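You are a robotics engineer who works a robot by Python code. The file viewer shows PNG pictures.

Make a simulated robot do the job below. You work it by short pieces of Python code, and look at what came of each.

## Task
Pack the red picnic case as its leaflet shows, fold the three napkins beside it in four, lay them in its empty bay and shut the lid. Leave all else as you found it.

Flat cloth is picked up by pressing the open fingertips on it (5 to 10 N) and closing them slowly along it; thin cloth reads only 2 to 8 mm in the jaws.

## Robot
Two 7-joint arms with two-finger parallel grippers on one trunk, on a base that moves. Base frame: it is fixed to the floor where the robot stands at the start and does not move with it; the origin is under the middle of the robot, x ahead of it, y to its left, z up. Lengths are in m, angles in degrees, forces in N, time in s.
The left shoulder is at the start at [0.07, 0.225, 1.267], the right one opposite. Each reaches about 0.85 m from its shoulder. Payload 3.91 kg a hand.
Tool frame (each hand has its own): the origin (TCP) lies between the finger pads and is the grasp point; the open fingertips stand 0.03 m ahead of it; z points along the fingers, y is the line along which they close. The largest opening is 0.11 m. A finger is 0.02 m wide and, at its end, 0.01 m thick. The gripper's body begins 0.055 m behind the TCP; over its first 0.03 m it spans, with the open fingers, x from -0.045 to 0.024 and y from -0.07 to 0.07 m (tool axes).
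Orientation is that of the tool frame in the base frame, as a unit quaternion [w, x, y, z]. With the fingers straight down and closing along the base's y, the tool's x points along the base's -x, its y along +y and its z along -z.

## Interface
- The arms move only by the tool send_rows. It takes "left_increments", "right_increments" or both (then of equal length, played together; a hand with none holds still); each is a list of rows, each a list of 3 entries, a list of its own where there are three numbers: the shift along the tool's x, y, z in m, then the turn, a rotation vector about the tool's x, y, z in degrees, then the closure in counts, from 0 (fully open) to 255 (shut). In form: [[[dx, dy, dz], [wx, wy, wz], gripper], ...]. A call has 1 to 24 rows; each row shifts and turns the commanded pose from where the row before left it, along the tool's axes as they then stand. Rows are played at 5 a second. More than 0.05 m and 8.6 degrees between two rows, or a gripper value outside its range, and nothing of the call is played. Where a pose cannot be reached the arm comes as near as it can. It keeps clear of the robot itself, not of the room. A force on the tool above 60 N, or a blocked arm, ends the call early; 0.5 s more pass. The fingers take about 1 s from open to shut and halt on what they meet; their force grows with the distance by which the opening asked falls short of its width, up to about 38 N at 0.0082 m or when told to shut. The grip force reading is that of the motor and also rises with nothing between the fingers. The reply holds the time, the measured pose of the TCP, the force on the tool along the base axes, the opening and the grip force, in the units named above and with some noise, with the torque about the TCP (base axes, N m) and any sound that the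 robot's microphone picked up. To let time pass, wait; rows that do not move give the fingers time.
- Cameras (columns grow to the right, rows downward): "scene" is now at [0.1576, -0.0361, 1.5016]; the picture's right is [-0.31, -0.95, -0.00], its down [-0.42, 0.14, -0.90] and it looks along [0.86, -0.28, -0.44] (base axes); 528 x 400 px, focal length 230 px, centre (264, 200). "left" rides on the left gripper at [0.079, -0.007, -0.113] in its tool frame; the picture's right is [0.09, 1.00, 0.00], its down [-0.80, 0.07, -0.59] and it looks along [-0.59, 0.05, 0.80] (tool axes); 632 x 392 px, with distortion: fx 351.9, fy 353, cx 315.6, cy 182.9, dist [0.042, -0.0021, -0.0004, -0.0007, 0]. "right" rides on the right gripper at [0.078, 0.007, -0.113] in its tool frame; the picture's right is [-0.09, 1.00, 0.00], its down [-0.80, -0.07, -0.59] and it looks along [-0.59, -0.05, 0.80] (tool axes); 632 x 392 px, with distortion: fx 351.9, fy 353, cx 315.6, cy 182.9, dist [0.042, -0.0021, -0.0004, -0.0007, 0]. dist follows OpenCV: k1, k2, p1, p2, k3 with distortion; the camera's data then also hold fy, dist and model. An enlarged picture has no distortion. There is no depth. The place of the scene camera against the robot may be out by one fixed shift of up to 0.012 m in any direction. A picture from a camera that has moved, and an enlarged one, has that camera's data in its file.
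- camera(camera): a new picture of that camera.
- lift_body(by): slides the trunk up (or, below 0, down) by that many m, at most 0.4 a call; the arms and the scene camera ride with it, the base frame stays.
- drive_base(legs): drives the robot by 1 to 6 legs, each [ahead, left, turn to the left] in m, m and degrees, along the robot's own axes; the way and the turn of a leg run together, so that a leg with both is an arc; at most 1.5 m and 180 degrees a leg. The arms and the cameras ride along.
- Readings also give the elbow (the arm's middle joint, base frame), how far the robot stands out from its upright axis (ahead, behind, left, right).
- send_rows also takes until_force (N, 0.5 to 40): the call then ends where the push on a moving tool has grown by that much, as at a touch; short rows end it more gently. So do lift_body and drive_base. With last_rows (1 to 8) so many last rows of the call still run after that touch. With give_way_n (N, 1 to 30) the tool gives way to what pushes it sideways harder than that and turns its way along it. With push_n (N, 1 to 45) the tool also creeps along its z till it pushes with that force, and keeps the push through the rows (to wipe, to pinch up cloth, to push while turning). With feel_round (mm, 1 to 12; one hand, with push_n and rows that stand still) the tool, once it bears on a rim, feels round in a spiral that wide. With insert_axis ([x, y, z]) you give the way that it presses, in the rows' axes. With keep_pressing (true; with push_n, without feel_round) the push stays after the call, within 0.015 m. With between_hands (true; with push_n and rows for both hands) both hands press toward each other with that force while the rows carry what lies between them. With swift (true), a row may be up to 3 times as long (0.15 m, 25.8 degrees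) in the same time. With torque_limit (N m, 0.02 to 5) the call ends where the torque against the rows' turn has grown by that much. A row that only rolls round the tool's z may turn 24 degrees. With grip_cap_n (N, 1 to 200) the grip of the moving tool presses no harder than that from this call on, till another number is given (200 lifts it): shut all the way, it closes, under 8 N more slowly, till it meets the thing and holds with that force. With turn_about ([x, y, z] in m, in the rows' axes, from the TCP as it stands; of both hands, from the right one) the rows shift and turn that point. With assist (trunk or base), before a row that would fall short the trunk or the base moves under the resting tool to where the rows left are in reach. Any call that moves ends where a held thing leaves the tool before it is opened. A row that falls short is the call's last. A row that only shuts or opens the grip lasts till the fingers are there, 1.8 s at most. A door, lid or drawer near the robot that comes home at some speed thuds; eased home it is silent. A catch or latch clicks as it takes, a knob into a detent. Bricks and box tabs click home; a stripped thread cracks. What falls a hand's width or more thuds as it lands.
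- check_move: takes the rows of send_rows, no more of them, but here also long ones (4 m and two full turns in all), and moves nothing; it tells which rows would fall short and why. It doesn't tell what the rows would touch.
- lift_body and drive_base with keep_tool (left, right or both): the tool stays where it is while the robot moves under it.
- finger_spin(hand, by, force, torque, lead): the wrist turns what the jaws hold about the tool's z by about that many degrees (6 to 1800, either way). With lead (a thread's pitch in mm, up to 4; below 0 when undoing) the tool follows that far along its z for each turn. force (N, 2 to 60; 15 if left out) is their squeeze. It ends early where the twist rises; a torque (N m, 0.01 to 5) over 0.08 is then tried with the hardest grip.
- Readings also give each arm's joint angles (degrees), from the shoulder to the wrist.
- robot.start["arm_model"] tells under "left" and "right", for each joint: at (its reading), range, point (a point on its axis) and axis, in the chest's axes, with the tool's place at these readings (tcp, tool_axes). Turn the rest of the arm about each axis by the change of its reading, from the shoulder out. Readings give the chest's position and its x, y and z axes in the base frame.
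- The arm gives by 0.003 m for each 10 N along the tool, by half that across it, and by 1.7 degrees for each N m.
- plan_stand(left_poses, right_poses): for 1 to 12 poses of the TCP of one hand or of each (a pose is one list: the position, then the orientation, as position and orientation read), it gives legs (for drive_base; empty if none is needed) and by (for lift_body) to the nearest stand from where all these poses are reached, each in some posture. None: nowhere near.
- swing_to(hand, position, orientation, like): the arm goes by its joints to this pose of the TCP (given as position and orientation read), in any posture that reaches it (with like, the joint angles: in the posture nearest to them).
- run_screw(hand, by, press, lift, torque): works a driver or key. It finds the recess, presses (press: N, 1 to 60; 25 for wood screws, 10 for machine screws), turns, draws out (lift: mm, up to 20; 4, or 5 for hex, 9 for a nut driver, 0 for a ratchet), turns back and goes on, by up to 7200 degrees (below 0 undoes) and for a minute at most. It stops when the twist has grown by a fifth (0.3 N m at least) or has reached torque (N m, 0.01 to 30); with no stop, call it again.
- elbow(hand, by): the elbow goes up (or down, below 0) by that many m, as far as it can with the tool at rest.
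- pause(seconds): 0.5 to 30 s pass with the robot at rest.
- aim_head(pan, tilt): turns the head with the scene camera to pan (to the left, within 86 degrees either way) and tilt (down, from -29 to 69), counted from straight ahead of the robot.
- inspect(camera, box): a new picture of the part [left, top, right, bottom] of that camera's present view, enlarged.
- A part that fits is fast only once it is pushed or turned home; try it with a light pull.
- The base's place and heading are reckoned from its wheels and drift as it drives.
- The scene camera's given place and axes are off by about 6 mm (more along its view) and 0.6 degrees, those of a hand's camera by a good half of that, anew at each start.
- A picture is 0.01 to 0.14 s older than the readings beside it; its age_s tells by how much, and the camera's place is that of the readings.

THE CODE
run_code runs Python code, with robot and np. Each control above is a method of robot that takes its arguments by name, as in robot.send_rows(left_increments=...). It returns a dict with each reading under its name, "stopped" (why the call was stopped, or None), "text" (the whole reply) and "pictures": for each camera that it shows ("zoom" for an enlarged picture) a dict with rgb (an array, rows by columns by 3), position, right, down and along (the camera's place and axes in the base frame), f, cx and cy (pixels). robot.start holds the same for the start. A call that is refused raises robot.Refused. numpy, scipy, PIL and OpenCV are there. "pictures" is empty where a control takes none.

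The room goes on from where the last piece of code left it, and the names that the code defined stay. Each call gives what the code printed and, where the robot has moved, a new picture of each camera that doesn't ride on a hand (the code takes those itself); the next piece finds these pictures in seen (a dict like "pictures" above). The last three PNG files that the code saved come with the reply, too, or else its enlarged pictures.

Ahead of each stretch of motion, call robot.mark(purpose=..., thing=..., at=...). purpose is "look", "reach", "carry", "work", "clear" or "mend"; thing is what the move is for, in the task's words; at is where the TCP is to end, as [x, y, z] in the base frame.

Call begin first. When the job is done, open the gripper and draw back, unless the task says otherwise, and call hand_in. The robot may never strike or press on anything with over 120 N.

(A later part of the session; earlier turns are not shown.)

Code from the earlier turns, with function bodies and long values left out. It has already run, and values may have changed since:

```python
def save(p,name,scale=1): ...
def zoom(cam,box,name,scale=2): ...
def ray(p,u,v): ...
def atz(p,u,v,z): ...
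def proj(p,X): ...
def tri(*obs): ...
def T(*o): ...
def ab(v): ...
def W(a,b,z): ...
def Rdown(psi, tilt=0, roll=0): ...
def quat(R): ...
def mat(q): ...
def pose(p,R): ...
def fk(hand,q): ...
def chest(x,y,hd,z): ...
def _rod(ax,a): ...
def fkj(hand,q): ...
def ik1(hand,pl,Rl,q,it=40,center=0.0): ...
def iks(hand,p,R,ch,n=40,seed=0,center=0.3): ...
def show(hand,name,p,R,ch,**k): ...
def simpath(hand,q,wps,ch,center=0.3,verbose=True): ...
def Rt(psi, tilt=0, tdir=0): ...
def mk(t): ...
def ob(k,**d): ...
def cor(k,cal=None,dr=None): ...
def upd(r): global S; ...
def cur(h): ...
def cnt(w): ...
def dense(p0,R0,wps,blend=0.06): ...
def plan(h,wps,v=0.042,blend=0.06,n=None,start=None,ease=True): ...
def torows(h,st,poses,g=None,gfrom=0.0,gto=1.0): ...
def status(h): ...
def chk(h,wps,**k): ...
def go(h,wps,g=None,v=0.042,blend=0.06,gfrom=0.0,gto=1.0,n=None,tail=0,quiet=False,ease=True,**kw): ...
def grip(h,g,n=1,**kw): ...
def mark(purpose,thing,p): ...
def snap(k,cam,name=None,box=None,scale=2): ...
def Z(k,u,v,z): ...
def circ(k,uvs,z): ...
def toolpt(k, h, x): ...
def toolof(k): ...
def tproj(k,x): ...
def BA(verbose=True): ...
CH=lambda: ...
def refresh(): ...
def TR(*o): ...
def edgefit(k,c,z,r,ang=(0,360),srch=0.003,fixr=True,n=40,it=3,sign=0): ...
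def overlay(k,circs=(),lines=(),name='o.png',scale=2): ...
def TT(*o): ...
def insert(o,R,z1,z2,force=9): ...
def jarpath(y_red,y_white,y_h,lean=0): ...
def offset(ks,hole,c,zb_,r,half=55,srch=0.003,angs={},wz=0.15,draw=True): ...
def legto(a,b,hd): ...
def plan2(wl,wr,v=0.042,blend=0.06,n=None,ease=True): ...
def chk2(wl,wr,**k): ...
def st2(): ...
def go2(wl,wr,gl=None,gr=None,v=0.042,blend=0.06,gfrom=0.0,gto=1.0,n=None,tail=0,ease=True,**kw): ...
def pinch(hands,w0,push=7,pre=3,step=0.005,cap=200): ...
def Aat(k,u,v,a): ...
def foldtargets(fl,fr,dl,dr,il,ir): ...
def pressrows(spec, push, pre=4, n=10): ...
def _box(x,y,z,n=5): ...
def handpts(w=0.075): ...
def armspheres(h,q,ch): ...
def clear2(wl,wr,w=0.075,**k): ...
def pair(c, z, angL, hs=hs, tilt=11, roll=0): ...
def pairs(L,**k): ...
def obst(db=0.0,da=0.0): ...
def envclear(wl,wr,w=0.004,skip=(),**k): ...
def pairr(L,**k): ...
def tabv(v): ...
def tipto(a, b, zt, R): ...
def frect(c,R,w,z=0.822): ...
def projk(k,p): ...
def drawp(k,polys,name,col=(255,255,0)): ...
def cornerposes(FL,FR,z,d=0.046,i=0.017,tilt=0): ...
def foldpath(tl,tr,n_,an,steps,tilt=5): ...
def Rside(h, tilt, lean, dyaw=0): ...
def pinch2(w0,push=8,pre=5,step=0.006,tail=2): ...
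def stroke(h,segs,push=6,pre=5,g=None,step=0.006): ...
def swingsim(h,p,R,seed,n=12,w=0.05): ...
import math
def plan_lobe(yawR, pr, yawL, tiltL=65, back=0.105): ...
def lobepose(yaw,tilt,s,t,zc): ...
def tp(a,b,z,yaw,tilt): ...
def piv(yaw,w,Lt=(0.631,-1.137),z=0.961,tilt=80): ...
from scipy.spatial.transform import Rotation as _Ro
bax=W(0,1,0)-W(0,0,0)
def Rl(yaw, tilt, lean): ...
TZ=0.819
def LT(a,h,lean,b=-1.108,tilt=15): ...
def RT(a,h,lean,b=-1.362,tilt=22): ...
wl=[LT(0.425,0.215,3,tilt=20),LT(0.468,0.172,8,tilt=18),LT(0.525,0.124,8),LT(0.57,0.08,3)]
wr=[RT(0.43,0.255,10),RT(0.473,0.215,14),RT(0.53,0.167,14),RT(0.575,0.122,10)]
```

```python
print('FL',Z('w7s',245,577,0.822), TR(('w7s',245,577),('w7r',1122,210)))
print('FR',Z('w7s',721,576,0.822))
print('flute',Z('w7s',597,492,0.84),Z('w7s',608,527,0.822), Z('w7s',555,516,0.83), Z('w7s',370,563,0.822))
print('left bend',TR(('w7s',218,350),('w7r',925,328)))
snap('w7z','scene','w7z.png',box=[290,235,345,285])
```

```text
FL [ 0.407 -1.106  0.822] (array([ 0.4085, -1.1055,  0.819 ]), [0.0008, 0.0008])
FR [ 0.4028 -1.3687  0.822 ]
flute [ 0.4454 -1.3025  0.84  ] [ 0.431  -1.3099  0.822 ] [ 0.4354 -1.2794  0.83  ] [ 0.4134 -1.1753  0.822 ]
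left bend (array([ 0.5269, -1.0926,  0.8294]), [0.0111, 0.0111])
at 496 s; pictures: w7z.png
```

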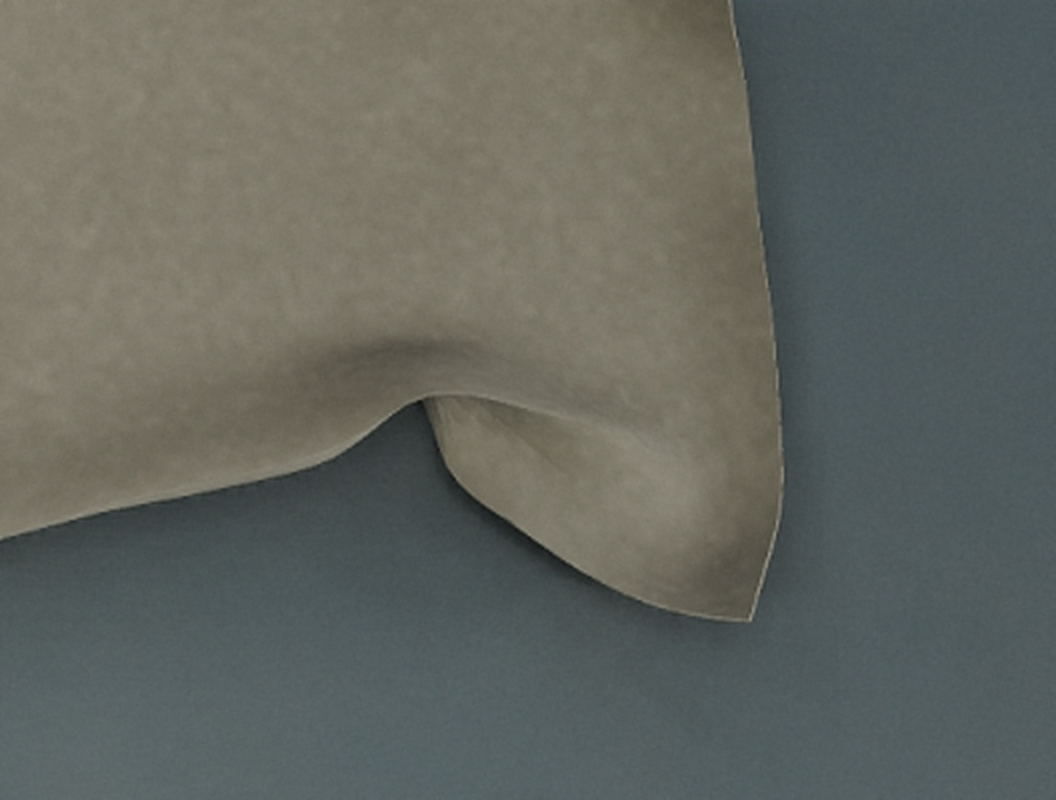

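```python
wl=[LT(0.632,0.085,-8,b=-1.105,tilt=12)]
wr=[RT(0.645,0.125,-3,b=-1.36)]
ok=chk2(wl,wr); clear2(wl,wr); c=envclear(wl,wr); print(ok,c)
if ok and c>0.025:
    mark('work','white napkin (draw the tucked hem out)',wl[-1][0])
    r=go2(wl,wr,gl=255,gr=255,n=7)
    snap('w8s','scene','w8s.png',box=[215,170,385,300])
```

```text
check: 2 every row is in reach
clearance hand-hand, arm-arm, hand-arm: [0.2009 0.2545 0.2359] at [1 1 1] of 2 {'left': [65, 14, -99, 58, -49, -10, 45], 'right': [78, 43, -118, 73, -31, 11, 62]}
near: {}
True 0.0462
l t 497.7 pos [ 0.6275 -1.0993  0.9324] F [0.5, 1.4, 0.3] w 0.0024 gf 5.3 q [65, 15, -99, 59, -49, -10, 45]
r t 497.7 pos [ 0.6381 -1.3699  0.971 ] F [0.7, -0.3, 0.5] w 0.0016 gf 23.2 q [80, 43, -122, 75, -29, 10, 64]
at 498 s; pictures: scene, w8s.png
```

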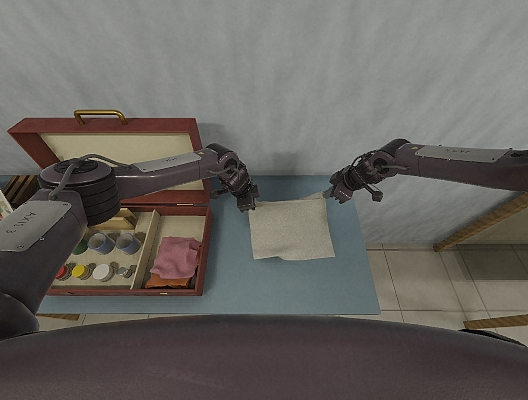

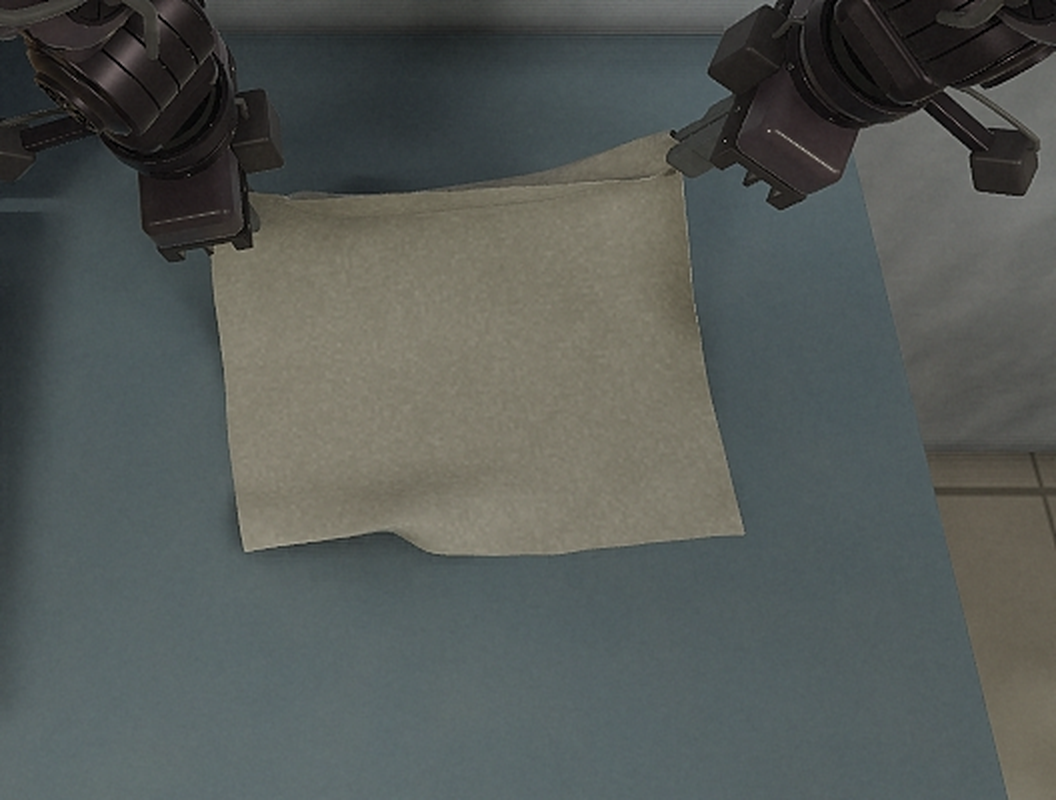

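```python
print('FL',Z('w8s',245,551,0.822),'FR',Z('w8s',745,534,0.822))
print([Z('w8s',u,v,0.822) for u,v in [(390,531),(435,553),(550,554),(650,542)]])
snap('w8z','scene','w8z.png',box=[245,235,300,275])
snap('w8l','left','w8l.png')
snap('w8r','right','w8r.png')
```

```text
FL [ 0.4566 -1.1056  0.822 ] FR [ 0.4613 -1.3928  0.822 ]
[array([ 0.4668, -1.189 ,  0.822 ]), array([ 0.4535, -1.214 ,  0.822 ]), array([ 0.4517, -1.2796,  0.822 ]), array([ 0.4576, -1.3376,  0.822 ])]
at 498 s; pictures: w8z.png, w8l.png, w8r.png
```

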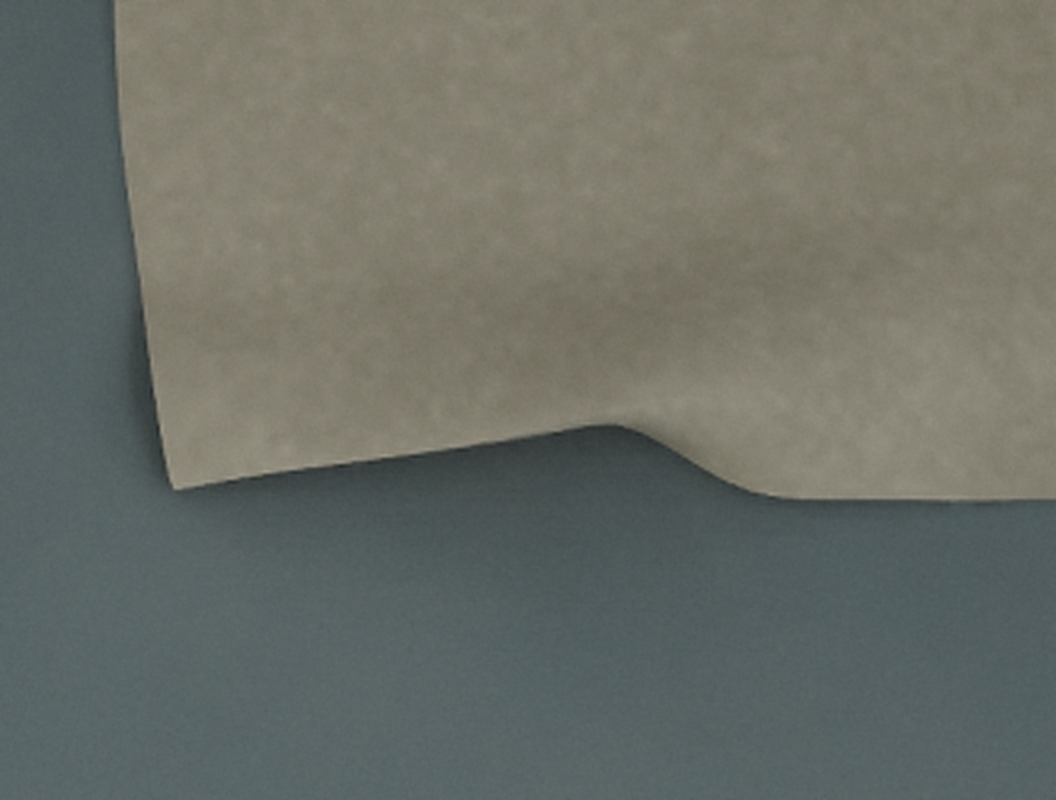

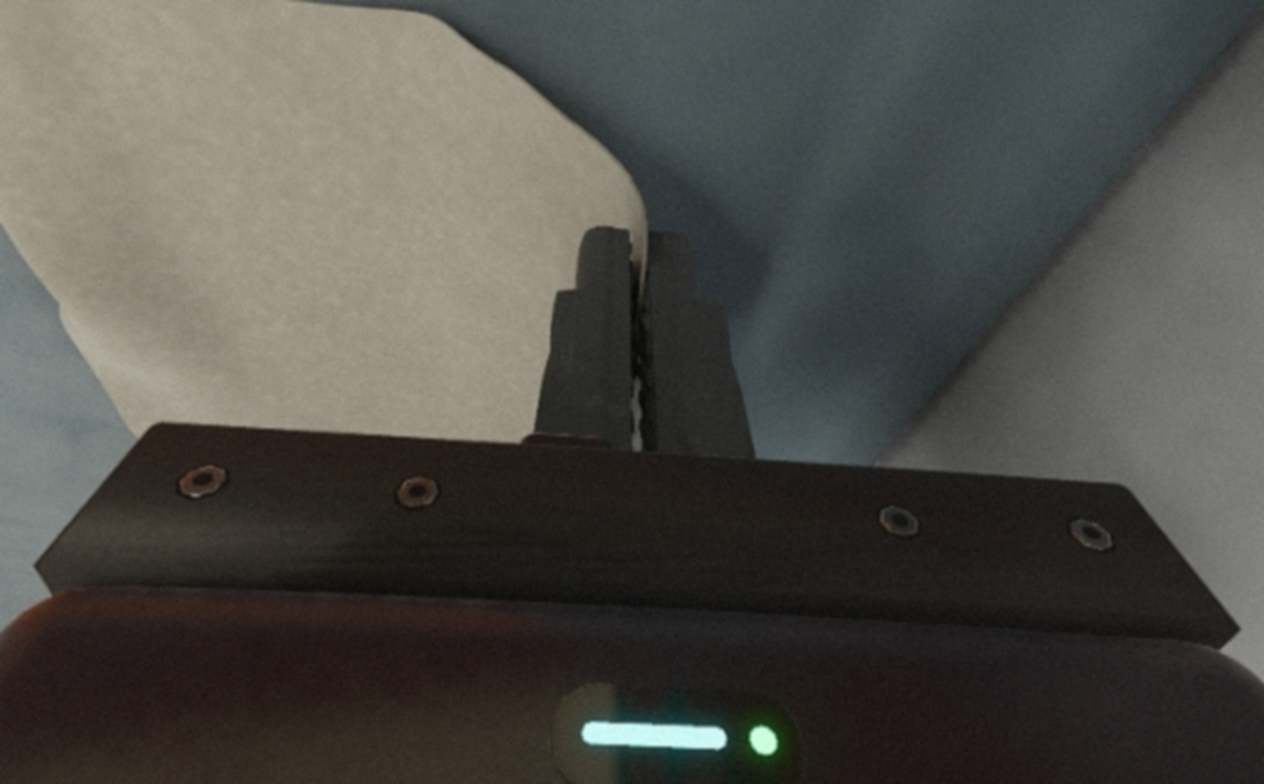

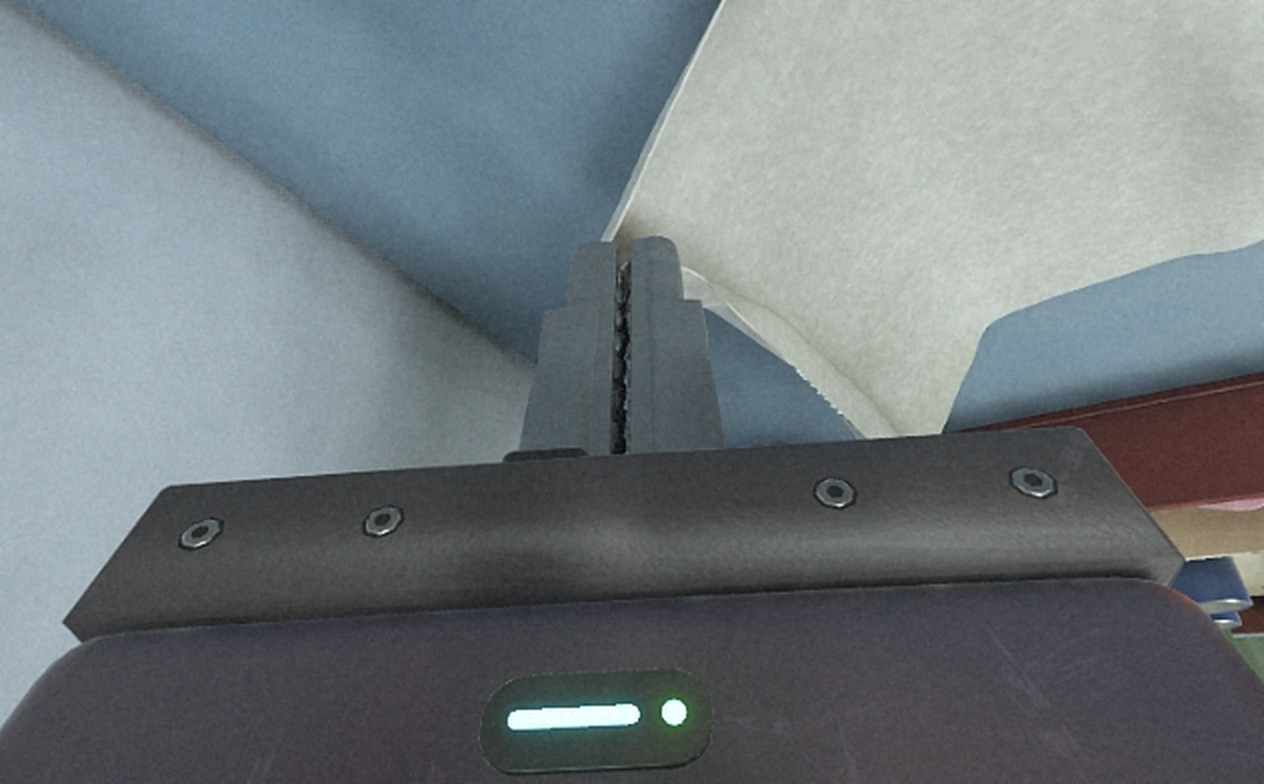

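```python
wl=[LT(0.598,0.084,-14,b=-1.111,tilt=12),LT(0.548,0.06,-24,b=-1.117,tilt=12),LT(0.505,0.025,-32,b=-1.120,tilt=12)]
wr=[RT(0.596,0.12,-12,b=-1.368),RT(0.53,0.082,-23,b=-1.376,tilt=20),RT(0.479,0.027,-32,b=-1.380,tilt=18)]
ok=chk2(wl,wr); clear2(wl,wr); c=envclear(wl,wr,skip=('table',)); print(ok,c)
if ok and c>0.02:
    mark('work','white napkin (first fold)',wl[-1][0])
    r=go2(wl,wr,gl=255,gr=255,n=13,blend=0.03)
    snap('w9s','scene','w9s.png',box=[215,180,385,310])
    snap('w9l','left','w9l.png')
    snap('w9r','right','w9r.png')
```

```text
check: 7 every row is in reach
clearance hand-hand, arm-arm, hand-arm: [0.2022 0.2544 0.2364] at [0 0 0] of 7 {'left': [52, 23, -118, 86, -1, -47, 33], 'right': [46, 57, -123, 91, 28, -17, 31]}
near: {}
True 0.0566
l t 500.9 pos [ 0.4886 -1.1146  0.8687] F [3.5, 1.2, 1.3] w 0.0024 gf 4.8 q [55, 22, -122, 87, -2, -47, 38]
r t 500.9 pos [ 0.46   -1.3875  0.8679] F [-0.4, 0.2, 0.4] w 0.0016 gf 23.6 q [46, 58, -122, 92, 28, -17, 31]
at 501 s; pictures: scene, w9s.png, w9l.png, w9r.png
```

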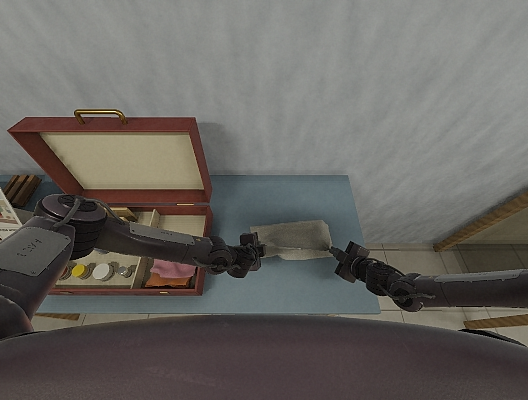

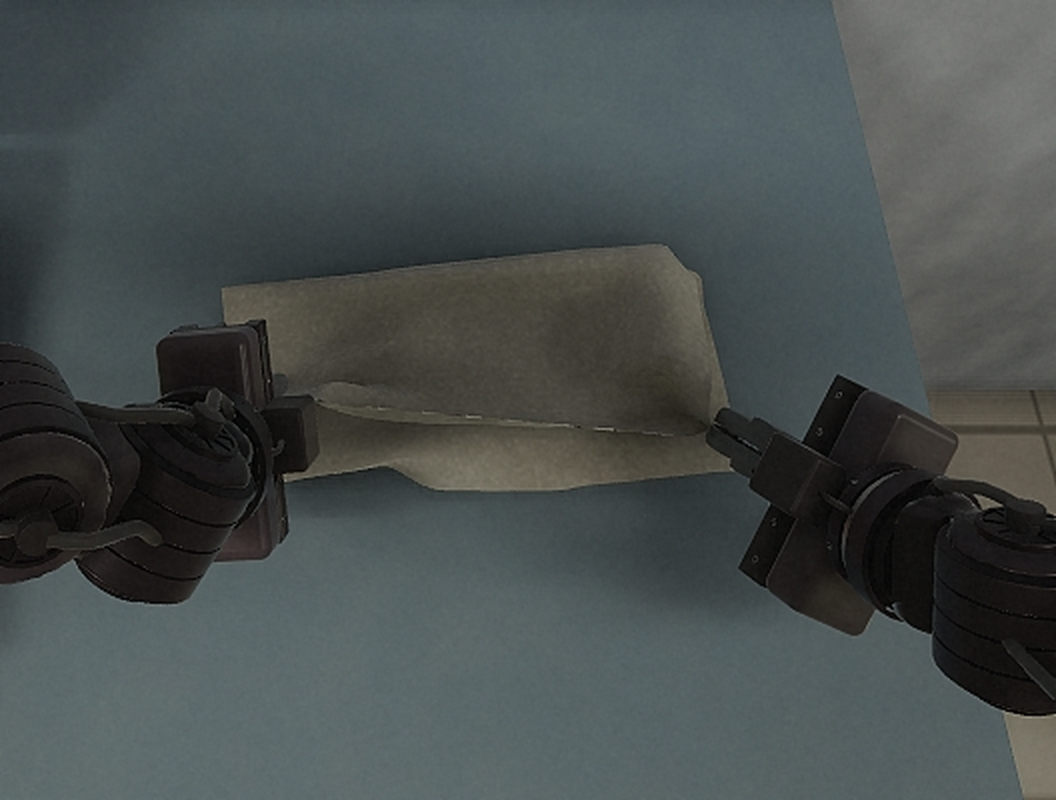

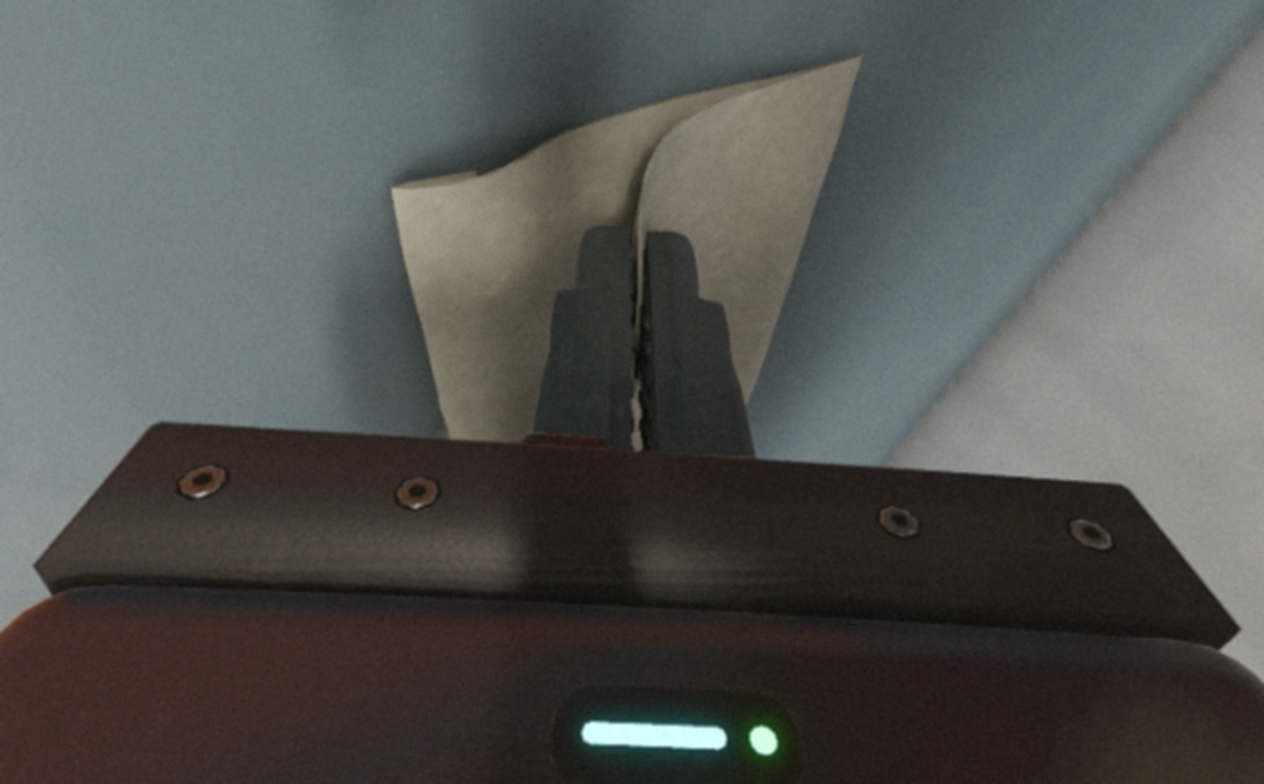

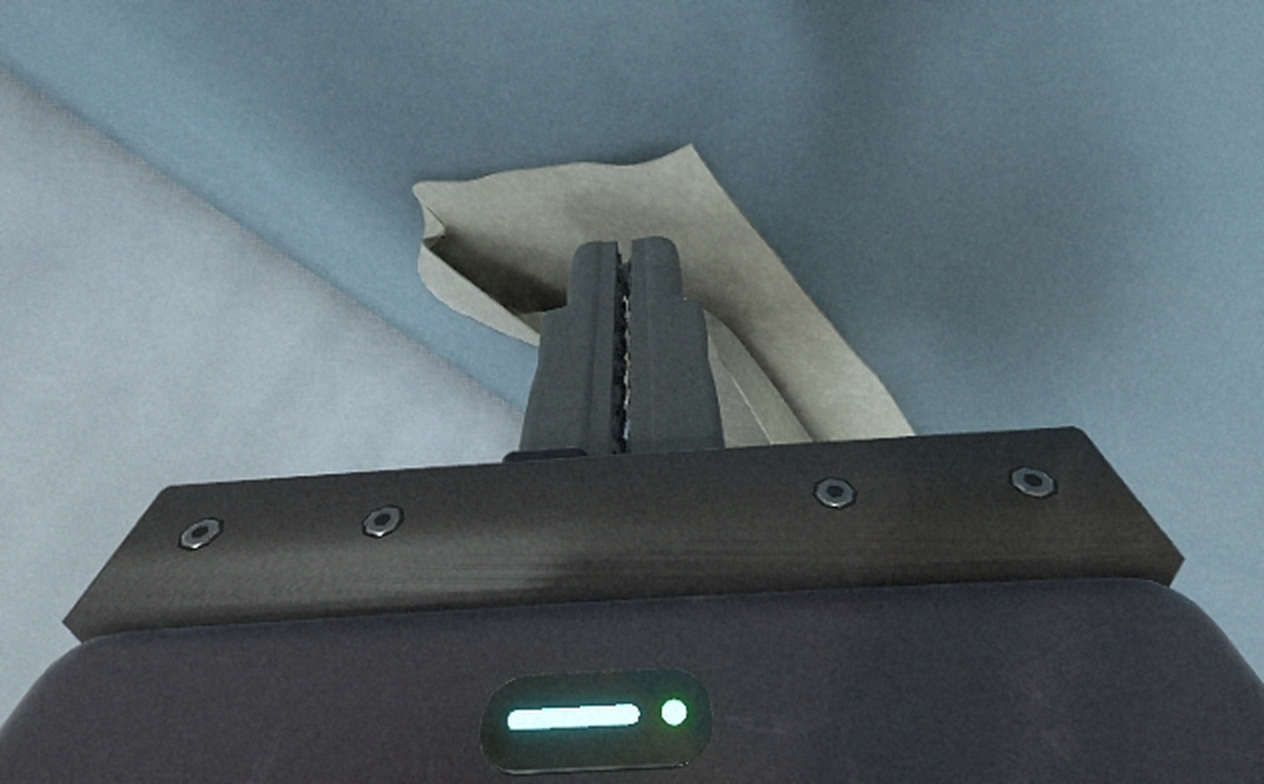

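```python
print('fold L',TR(('w9s',222,288),('w9l',861,57)), Z('w9l',861,57,0.824))
print('FL vis',Z('w9l',392,188,0.828),'true',Z('w9l',478,172,0.821))
print('fold R',TR(('w9s',698,272),('w9r',413,187)), Z('w9s',665,244,0.85),Z('w9s',698,272,0.825))
print('FR',Z('w9r',692,145,0.822),Z('w9s',731,471,0.822))
for u,v in [(780,80),(740,95),(700,112),(665,140),(645,180),(638,230)]:
    print(u,v,Z('w9l',u,v,0.826))
snap('w9lz','left','w9lz.png',box=[170,10,450,184])
```

```text
fold L (array([ 0.5827, -1.0908,  0.8198]), [0.0, 0.0]) [ 0.5771 -1.0882  0.824 ]
FL vis [ 0.4558 -1.1008  0.828 ] true [ 0.4757 -1.1055  0.821 ]
fold R (array([ 0.5875, -1.3871,  0.822 ]), [0.0005, 0.0005]) [ 0.5927 -1.361   0.85  ] [ 0.5857 -1.3857  0.825 ]
FR [ 0.4625 -1.3959  0.822 ] [ 0.4606 -1.3848  0.822 ]
780 80 [ 0.549  -1.0902  0.826 ]
740 95 [ 0.5377 -1.0926  0.826 ]
700 112 [ 0.5271 -1.0955  0.826 ]
665 140 [ 0.5189 -1.1013  0.826 ]
645 180 [ 0.5159 -1.1115  0.826 ]
638 230 [ 0.5174 -1.1268  0.826 ]
at 501 s; pictures: w9lz.png
```

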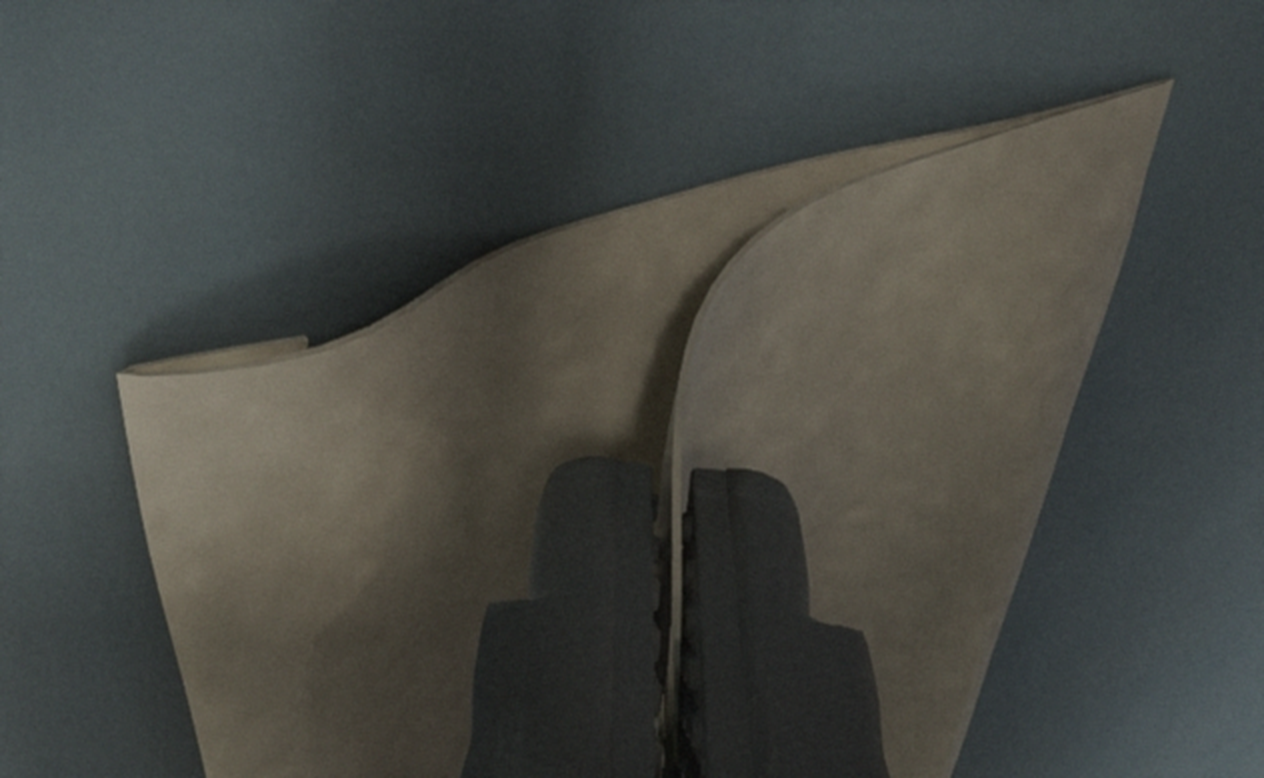

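```python
wl=[LT(0.499,0.025,-32,b=-1.120,tilt=12),LT(0.46,0.026,-30,b=-1.120,tilt=12),LT(0.425,0.04,-24,b=-1.118,tilt=12),LT(0.41,0.10,-14,b=-1.115,tilt=12)]
wr=[RT(0.474,0.026,-32,b=-1.380,tilt=18),RT(0.45,0.027,-30,b=-1.384,tilt=18),RT(0.425,0.04,-24,b=-1.39,tilt=18),RT(0.43,0.10,-12,b=-1.40,tilt=18)]
ok=chk2(wl,wr); clear2(wl,wr); c=envclear(wl,wr,skip=('table',)); print(ok,c)
if ok and c>0.02:
    mark('clear','white napkin',wl[-1][0])
    r=go2(wl[:1],wr[:1],gl=cnt(0.034),gr=cnt(0.034),n=3,gto=0.5)
    r=go2(wl[1:],wr[1:],n=10,blend=0.02)
    snap('w10s','scene','w10s.png',box=[215,180,385,310])
    snap('w10l','left','w10l.png')
    snap('w10r','right','w10r.png')
```

```text
check: 5 every row is in reach
clearance hand-hand, arm-arm, hand-arm: [0.214  0.2655 0.2502] at [0 0 0] of 5 {'left': [48, 34, -97, 108, -43, -49, 54], 'right': [57, 77, -113, 112, -13, -16, 41]}
near: {}
True 0.0573
l t 501.9 pos [ 0.4827 -1.1135  0.8689] F [2.0, 2.4, 1.3] w 0.0344 gf 0.0 q [55, 22, -123, 88, -1, -48, 37]
r t 501.9 pos [ 0.455  -1.3882  0.8671] F [0.8, -0.4, 1.0] w 0.0336 gf 0.0 q [45, 58, -123, 92, 28, -18, 30]
l t 504.5 pos [ 0.4026 -1.108   0.9474] F [0.8, 0.8, -0.1] w 0.0344 gf 0.0 q [52, 33, -102, 108, -42, -48, 58]
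r t 504.5 pos [ 0.4199 -1.4085  0.946 ] F [1.3, 0.0, -0.3] w 0.0336 gf 0.0 q [62, 76, -118, 112, -11, -16, 42]
at 504 s; pictures: scene, w10s.png, w10l.png, w10r.png
```

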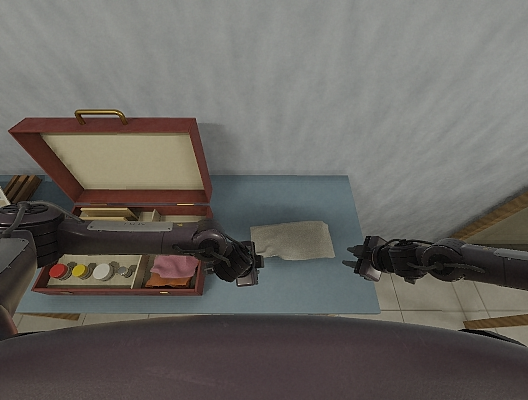

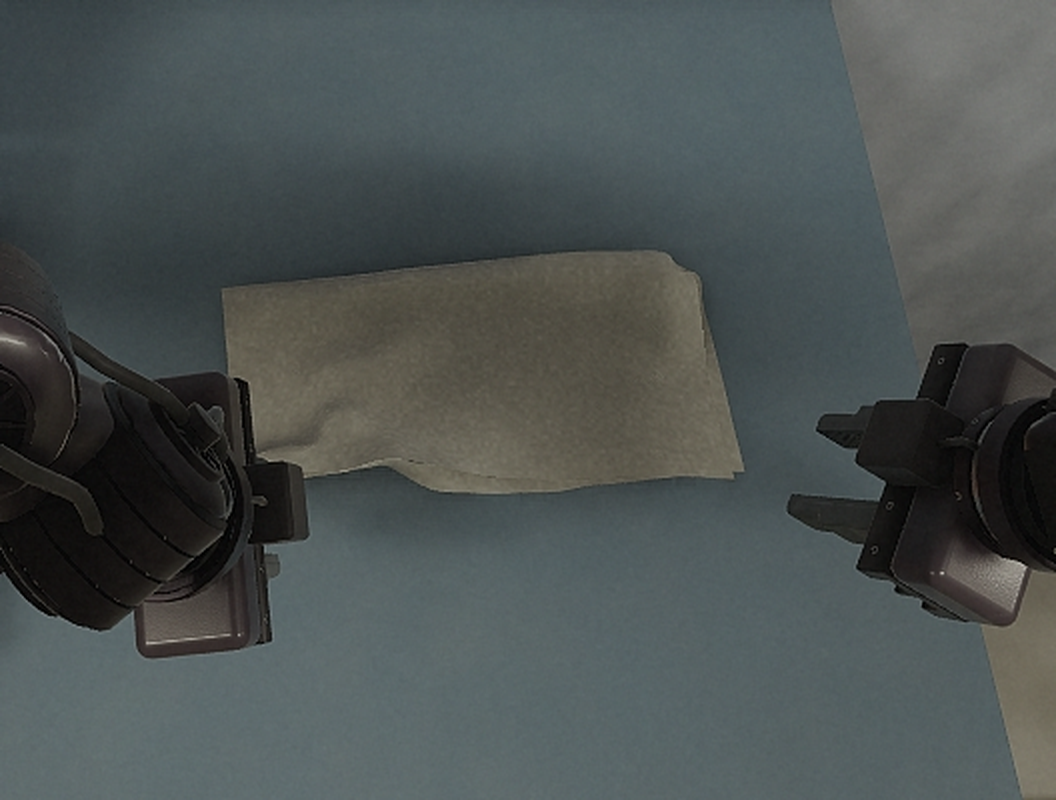

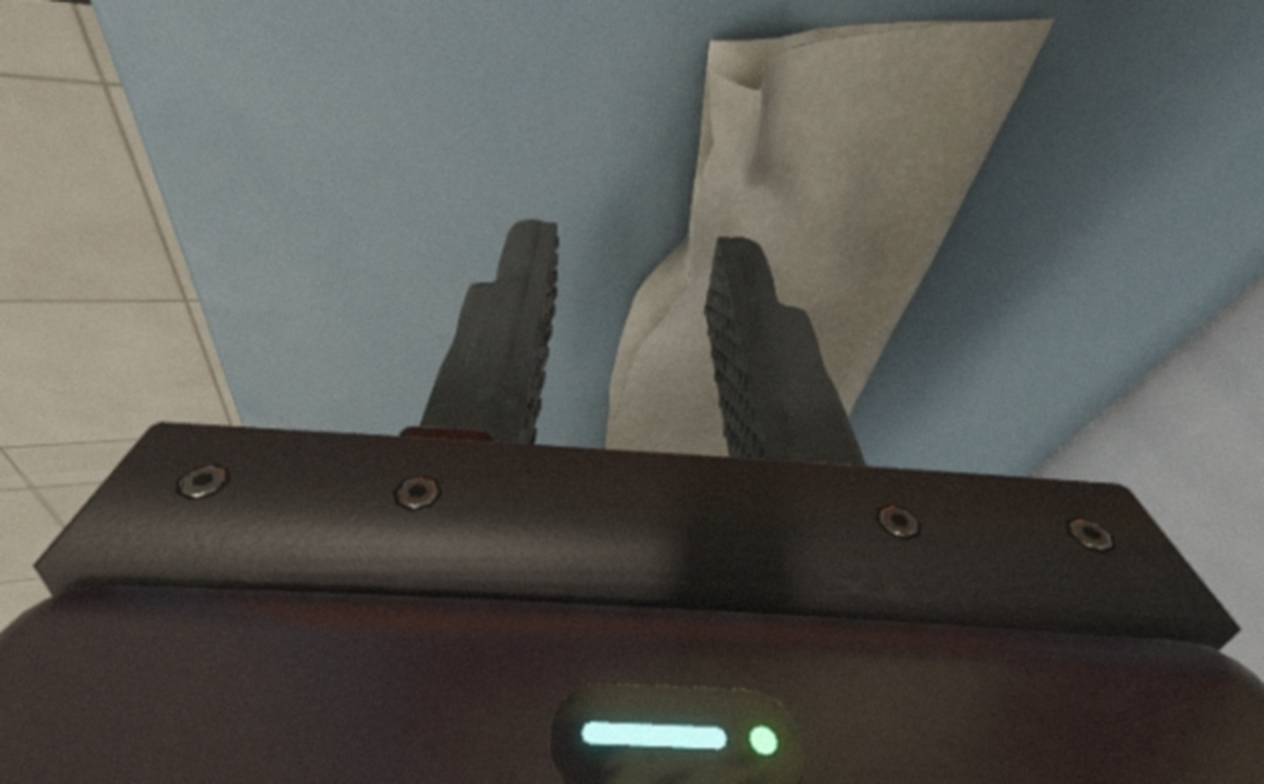

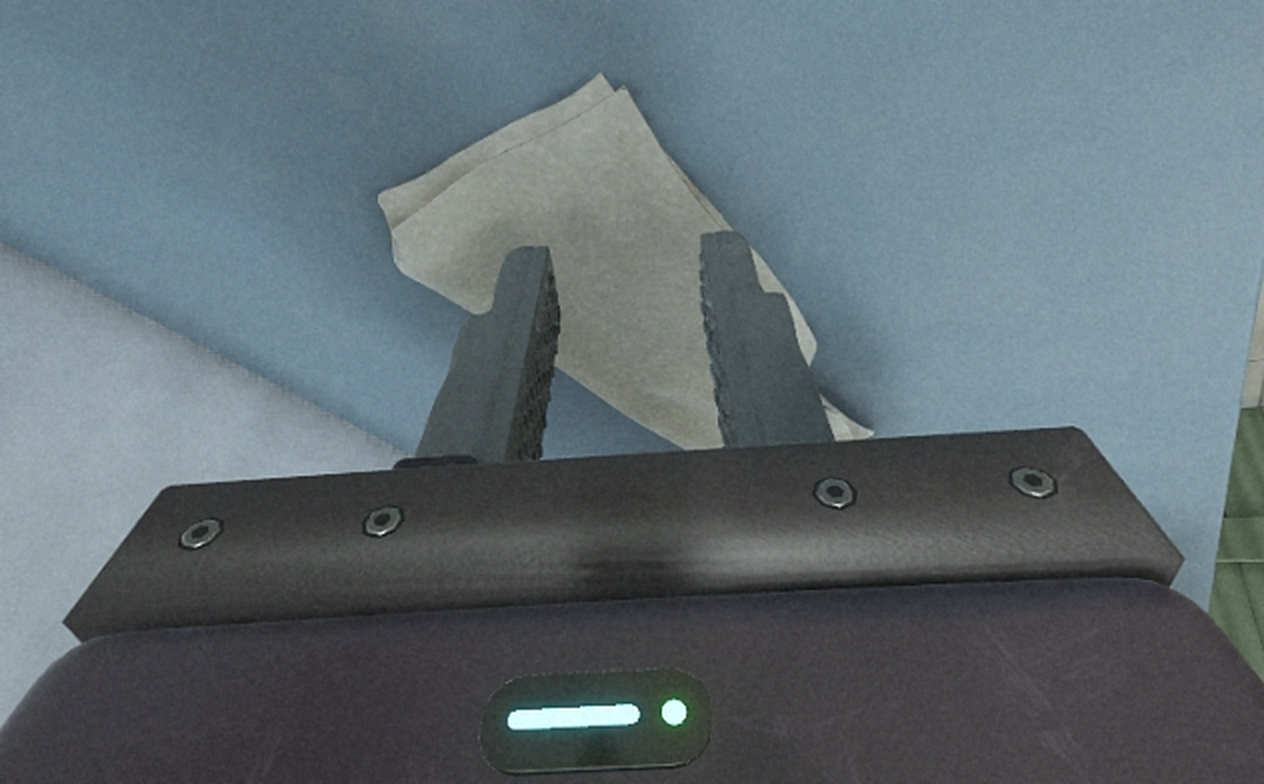

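```python
snap('w10lz','left','w10lz.png',box=[310,0,470,100])
for n,(u,v,z) in {'foldL':(222,289,0.823),'foldmid':(470,260,0.835),'foldR':(660,251,0.842),'foldR2':(699,273,0.825),'FR':(745,470,0.822),'NR':(734,478,0.825),'nearmid':(480,493,0.822),'neartop':(480,475,0.827)}.items():
    print(n,Z('w10s',u,v,z))
print('FLvis',Z('w10l',710,41,0.826),'foldL',Z('w10l',1053,19,0.822),'flap',Z('w10l',761,88,0.835))
print('R:',Z('w10r',601,73,0.822),Z('w10r',624,86,0.825),Z('w10r',378,197,0.823))
```

```text
foldL [ 0.581  -1.0908  0.823 ]
foldmid [ 0.5921 -1.244   0.835 ]
foldR [ 0.5926 -1.3599  0.842 ]
foldR2 [ 0.5855 -1.3866  0.825 ]
FR [ 0.4614 -1.3933  0.822 ]
NR [ 0.4558 -1.3852  0.825 ]
nearmid [ 0.4507 -1.2398  0.822 ]
neartop [ 0.4596 -1.24    0.827 ]
FLvis [ 0.4538 -1.1036  0.826 ] foldL [ 0.579  -1.0897  0.822 ] flap [ 0.4714 -1.1131  0.835 ]
R: [ 0.4621 -1.3954  0.822 ] [ 0.4562 -1.3895  0.825 ] [ 0.5855 -1.3883  0.823 ]
at 504 s; pictures: w10lz.png
```

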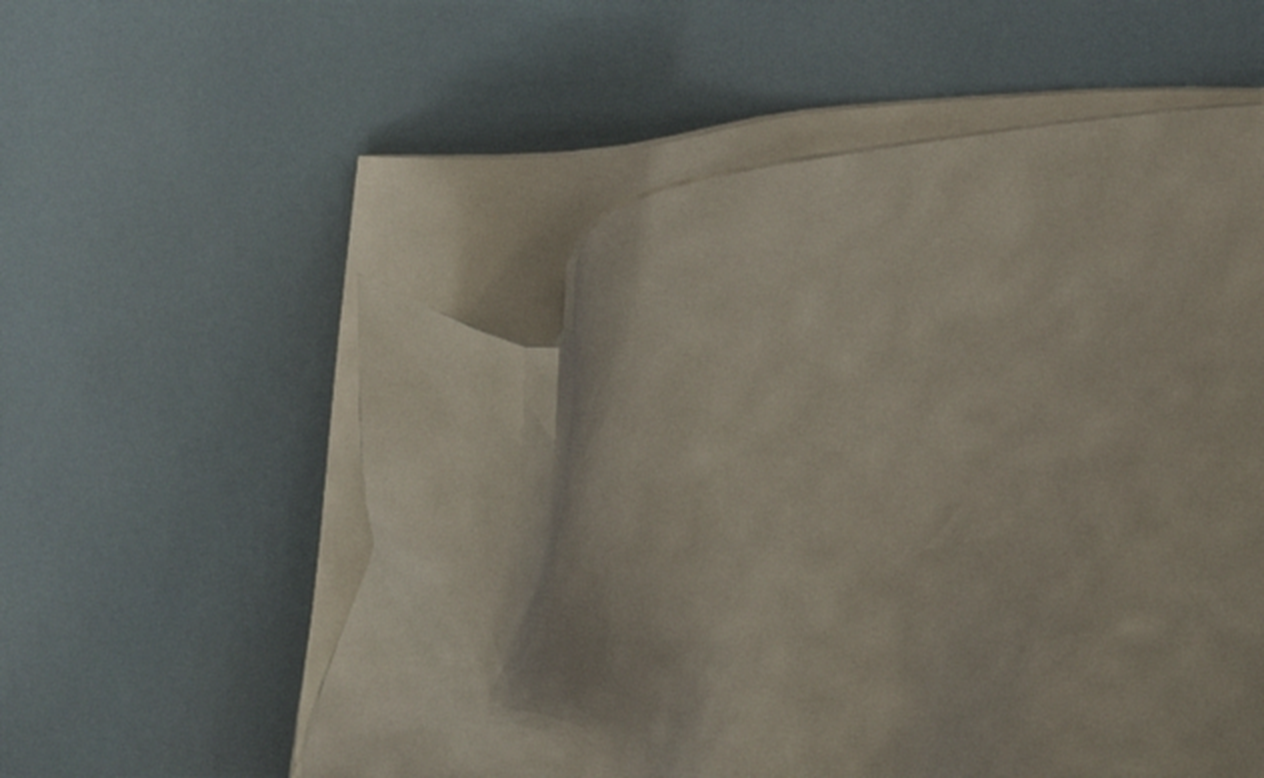

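```python
c=np.array([0.5225,-1.2435])
hs=0.044+0.03*math.sin(math.radians(13))
import inspect
for angs in [[(c,1.0,135),(c,0.975,183)],[(c,1.0,45),(c,0.975,3)]]:
    for tilt in [13,16]:
        hs=0.044+0.03*math.sin(math.radians(tilt))
        wl=[];wr=[]
        for i,(cc,z,an) in enumerate(angs):
            pl,pr=pair(cc,z,an,hs=hs+(0.05 if i==0 else 0),tilt=tilt)
            wl.append(pl); wr.append(pr)
        print('---',angs[-1][2],tilt,ab(wl[-1][0]),ab(wr[-1][0]),tabv(wl[-1][1][:,2]),tabv(wl[-1][1][:,0]))
        print(chk2(wl,wr)); clear2(wl,wr); print(envclear(wl,wr))
```

```text
--- 183 13 [ 0.4718 -1.2462  0.975 ] [ 0.5732 -1.2408  0.975 ] [ 0.2246  0.0118 -0.9744] [-0.973 -0.051 -0.225]
check: 19 every row is in reach
True
clearance hand-hand, arm-arm, hand-arm: [0.0403 0.0209 0.0536] at [18 18 18] of 19 {'left': [42, -6, -71, 67, -76, -65, 147], 'right': [81, 8, -123, 57, -65, 20, -42]}
near: {}
0.0949
--- 183 16 [ 0.4703 -1.2462  0.975 ] [ 0.5747 -1.2408  0.975 ] [ 0.2753  0.0144 -0.9613] [-0.9599 -0.0503 -0.2756]
check: 19 every row is in reach
True
clearance hand-hand, arm-arm, hand-arm: [0.0505 0.0463 0.0716] at [18 18 18] of 19 {'left': [36, -5, -67, 71, -71, -73, 139], 'right': [81, 5, -126, 51, -66, 26, -44]}
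near: {}
0.0949
--- 3 13 [ 0.5732 -1.2408  0.975 ] [ 0.4718 -1.2462  0.975 ] [-0.2246 -0.0118 -0.9744] [ 0.973  0.051 -0.225]
check: 15 left hand would fall short: row 11, 12, 13, 14, 15 (row 11: the arm would meet the robot's body; short by 0.005 m and 3.0 degrees; the last pose is in reach with the trunk moved by -0.4 m; with assist the robot looks for a place from which the rows are in reach)
False
clearance hand-hand, arm-arm, hand-arm: [0.0403 0.0364 0.0816] at [14 14 14] of 15 {'left': [74, -23, -129, 21, -65, 36, -10], 'right': [56, 38, -92, 104, -64, -41, 142]}
near: {}
0.0967
--- 3 16 [ 0.5747 -1.2408  0.975 ] [ 0.4703 -1.2462  0.975 ] [-0.2753 -0.0144 -0.9613] [ 0.9599  0.0503 -0.2756]
check: 15 left hand would fall short: row 12, 13, 14, 15 (row 12: the arm would meet the robot's body; short by 0.013 m and 7.0 degrees; the last pose is in reach with the trunk moved by -0.35 m; with assist the robot looks for a place from which the rows are in reach)
False
clearance hand-hand, arm-arm, hand-arm: [0.0505 0.0516 0.0979] at [14 14 14] of 15 {'left': [76, -23, -139, 24, -57, 47, -2], 'right': [54, 40, -91, 106, -61, -45, 140]}
near: {}
0.0967
at 504 s; pictures: scene
```

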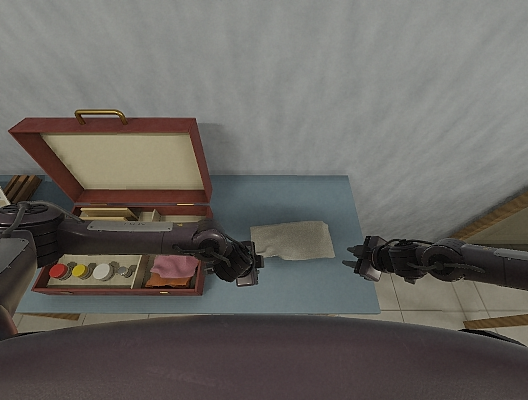

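```python
tilt=14.5; hs=0.044+0.03*math.sin(math.radians(tilt))
p1=pair(c+np.array([-0.02,0]),0.99,135,hs=hs+0.055,tilt=tilt); p2=pair(c,0.975,183,hs=hs,tilt=tilt)
wl=[p1[0],p2[0]]; wr=[p1[1],p2[1]]
ok=chk2(wl,wr); cc=clear2(wl,wr); print(ok,cc,envclear(wl,wr))
if ok:
    mark('reach','white napkin (middle, for second fold)',W(0.471,-1.246,0.86))
    r=go2(wl,wr,gl=cnt(0.076),gr=cnt(0.076),gto=0.6)
    snap('w11l','left','w11l.png')
    snap('w11r','right','w11r.png')
```

```text
check: 19 every row is in reach
clearance hand-hand, arm-arm, hand-arm: [0.0454 0.0369 0.062 ] at [18 18 18] of 19 {'left': [37, -5, -66, 69, -73, -71, 141], 'right': [81, 7, -124, 54, -66, 23, -43]}
near: {}
True 0.036939720992333946 0.0945
l t 508.6 pos [ 0.4714 -1.2473  0.975 ] F [-0.6, 3.2, 1.5] w 0.0744 gf 0.1 q [39, -6, -68, 69, -76, -69, 145]
r t 508.6 pos [ 0.5742 -1.2398  0.9744] F [1.5, 0.4, 2.1] w 0.0744 gf 0.0 q [82, 7, -126, 57, -64, 24, -40]
at 509 s; pictures: scene, w11l.png, w11r.png
```

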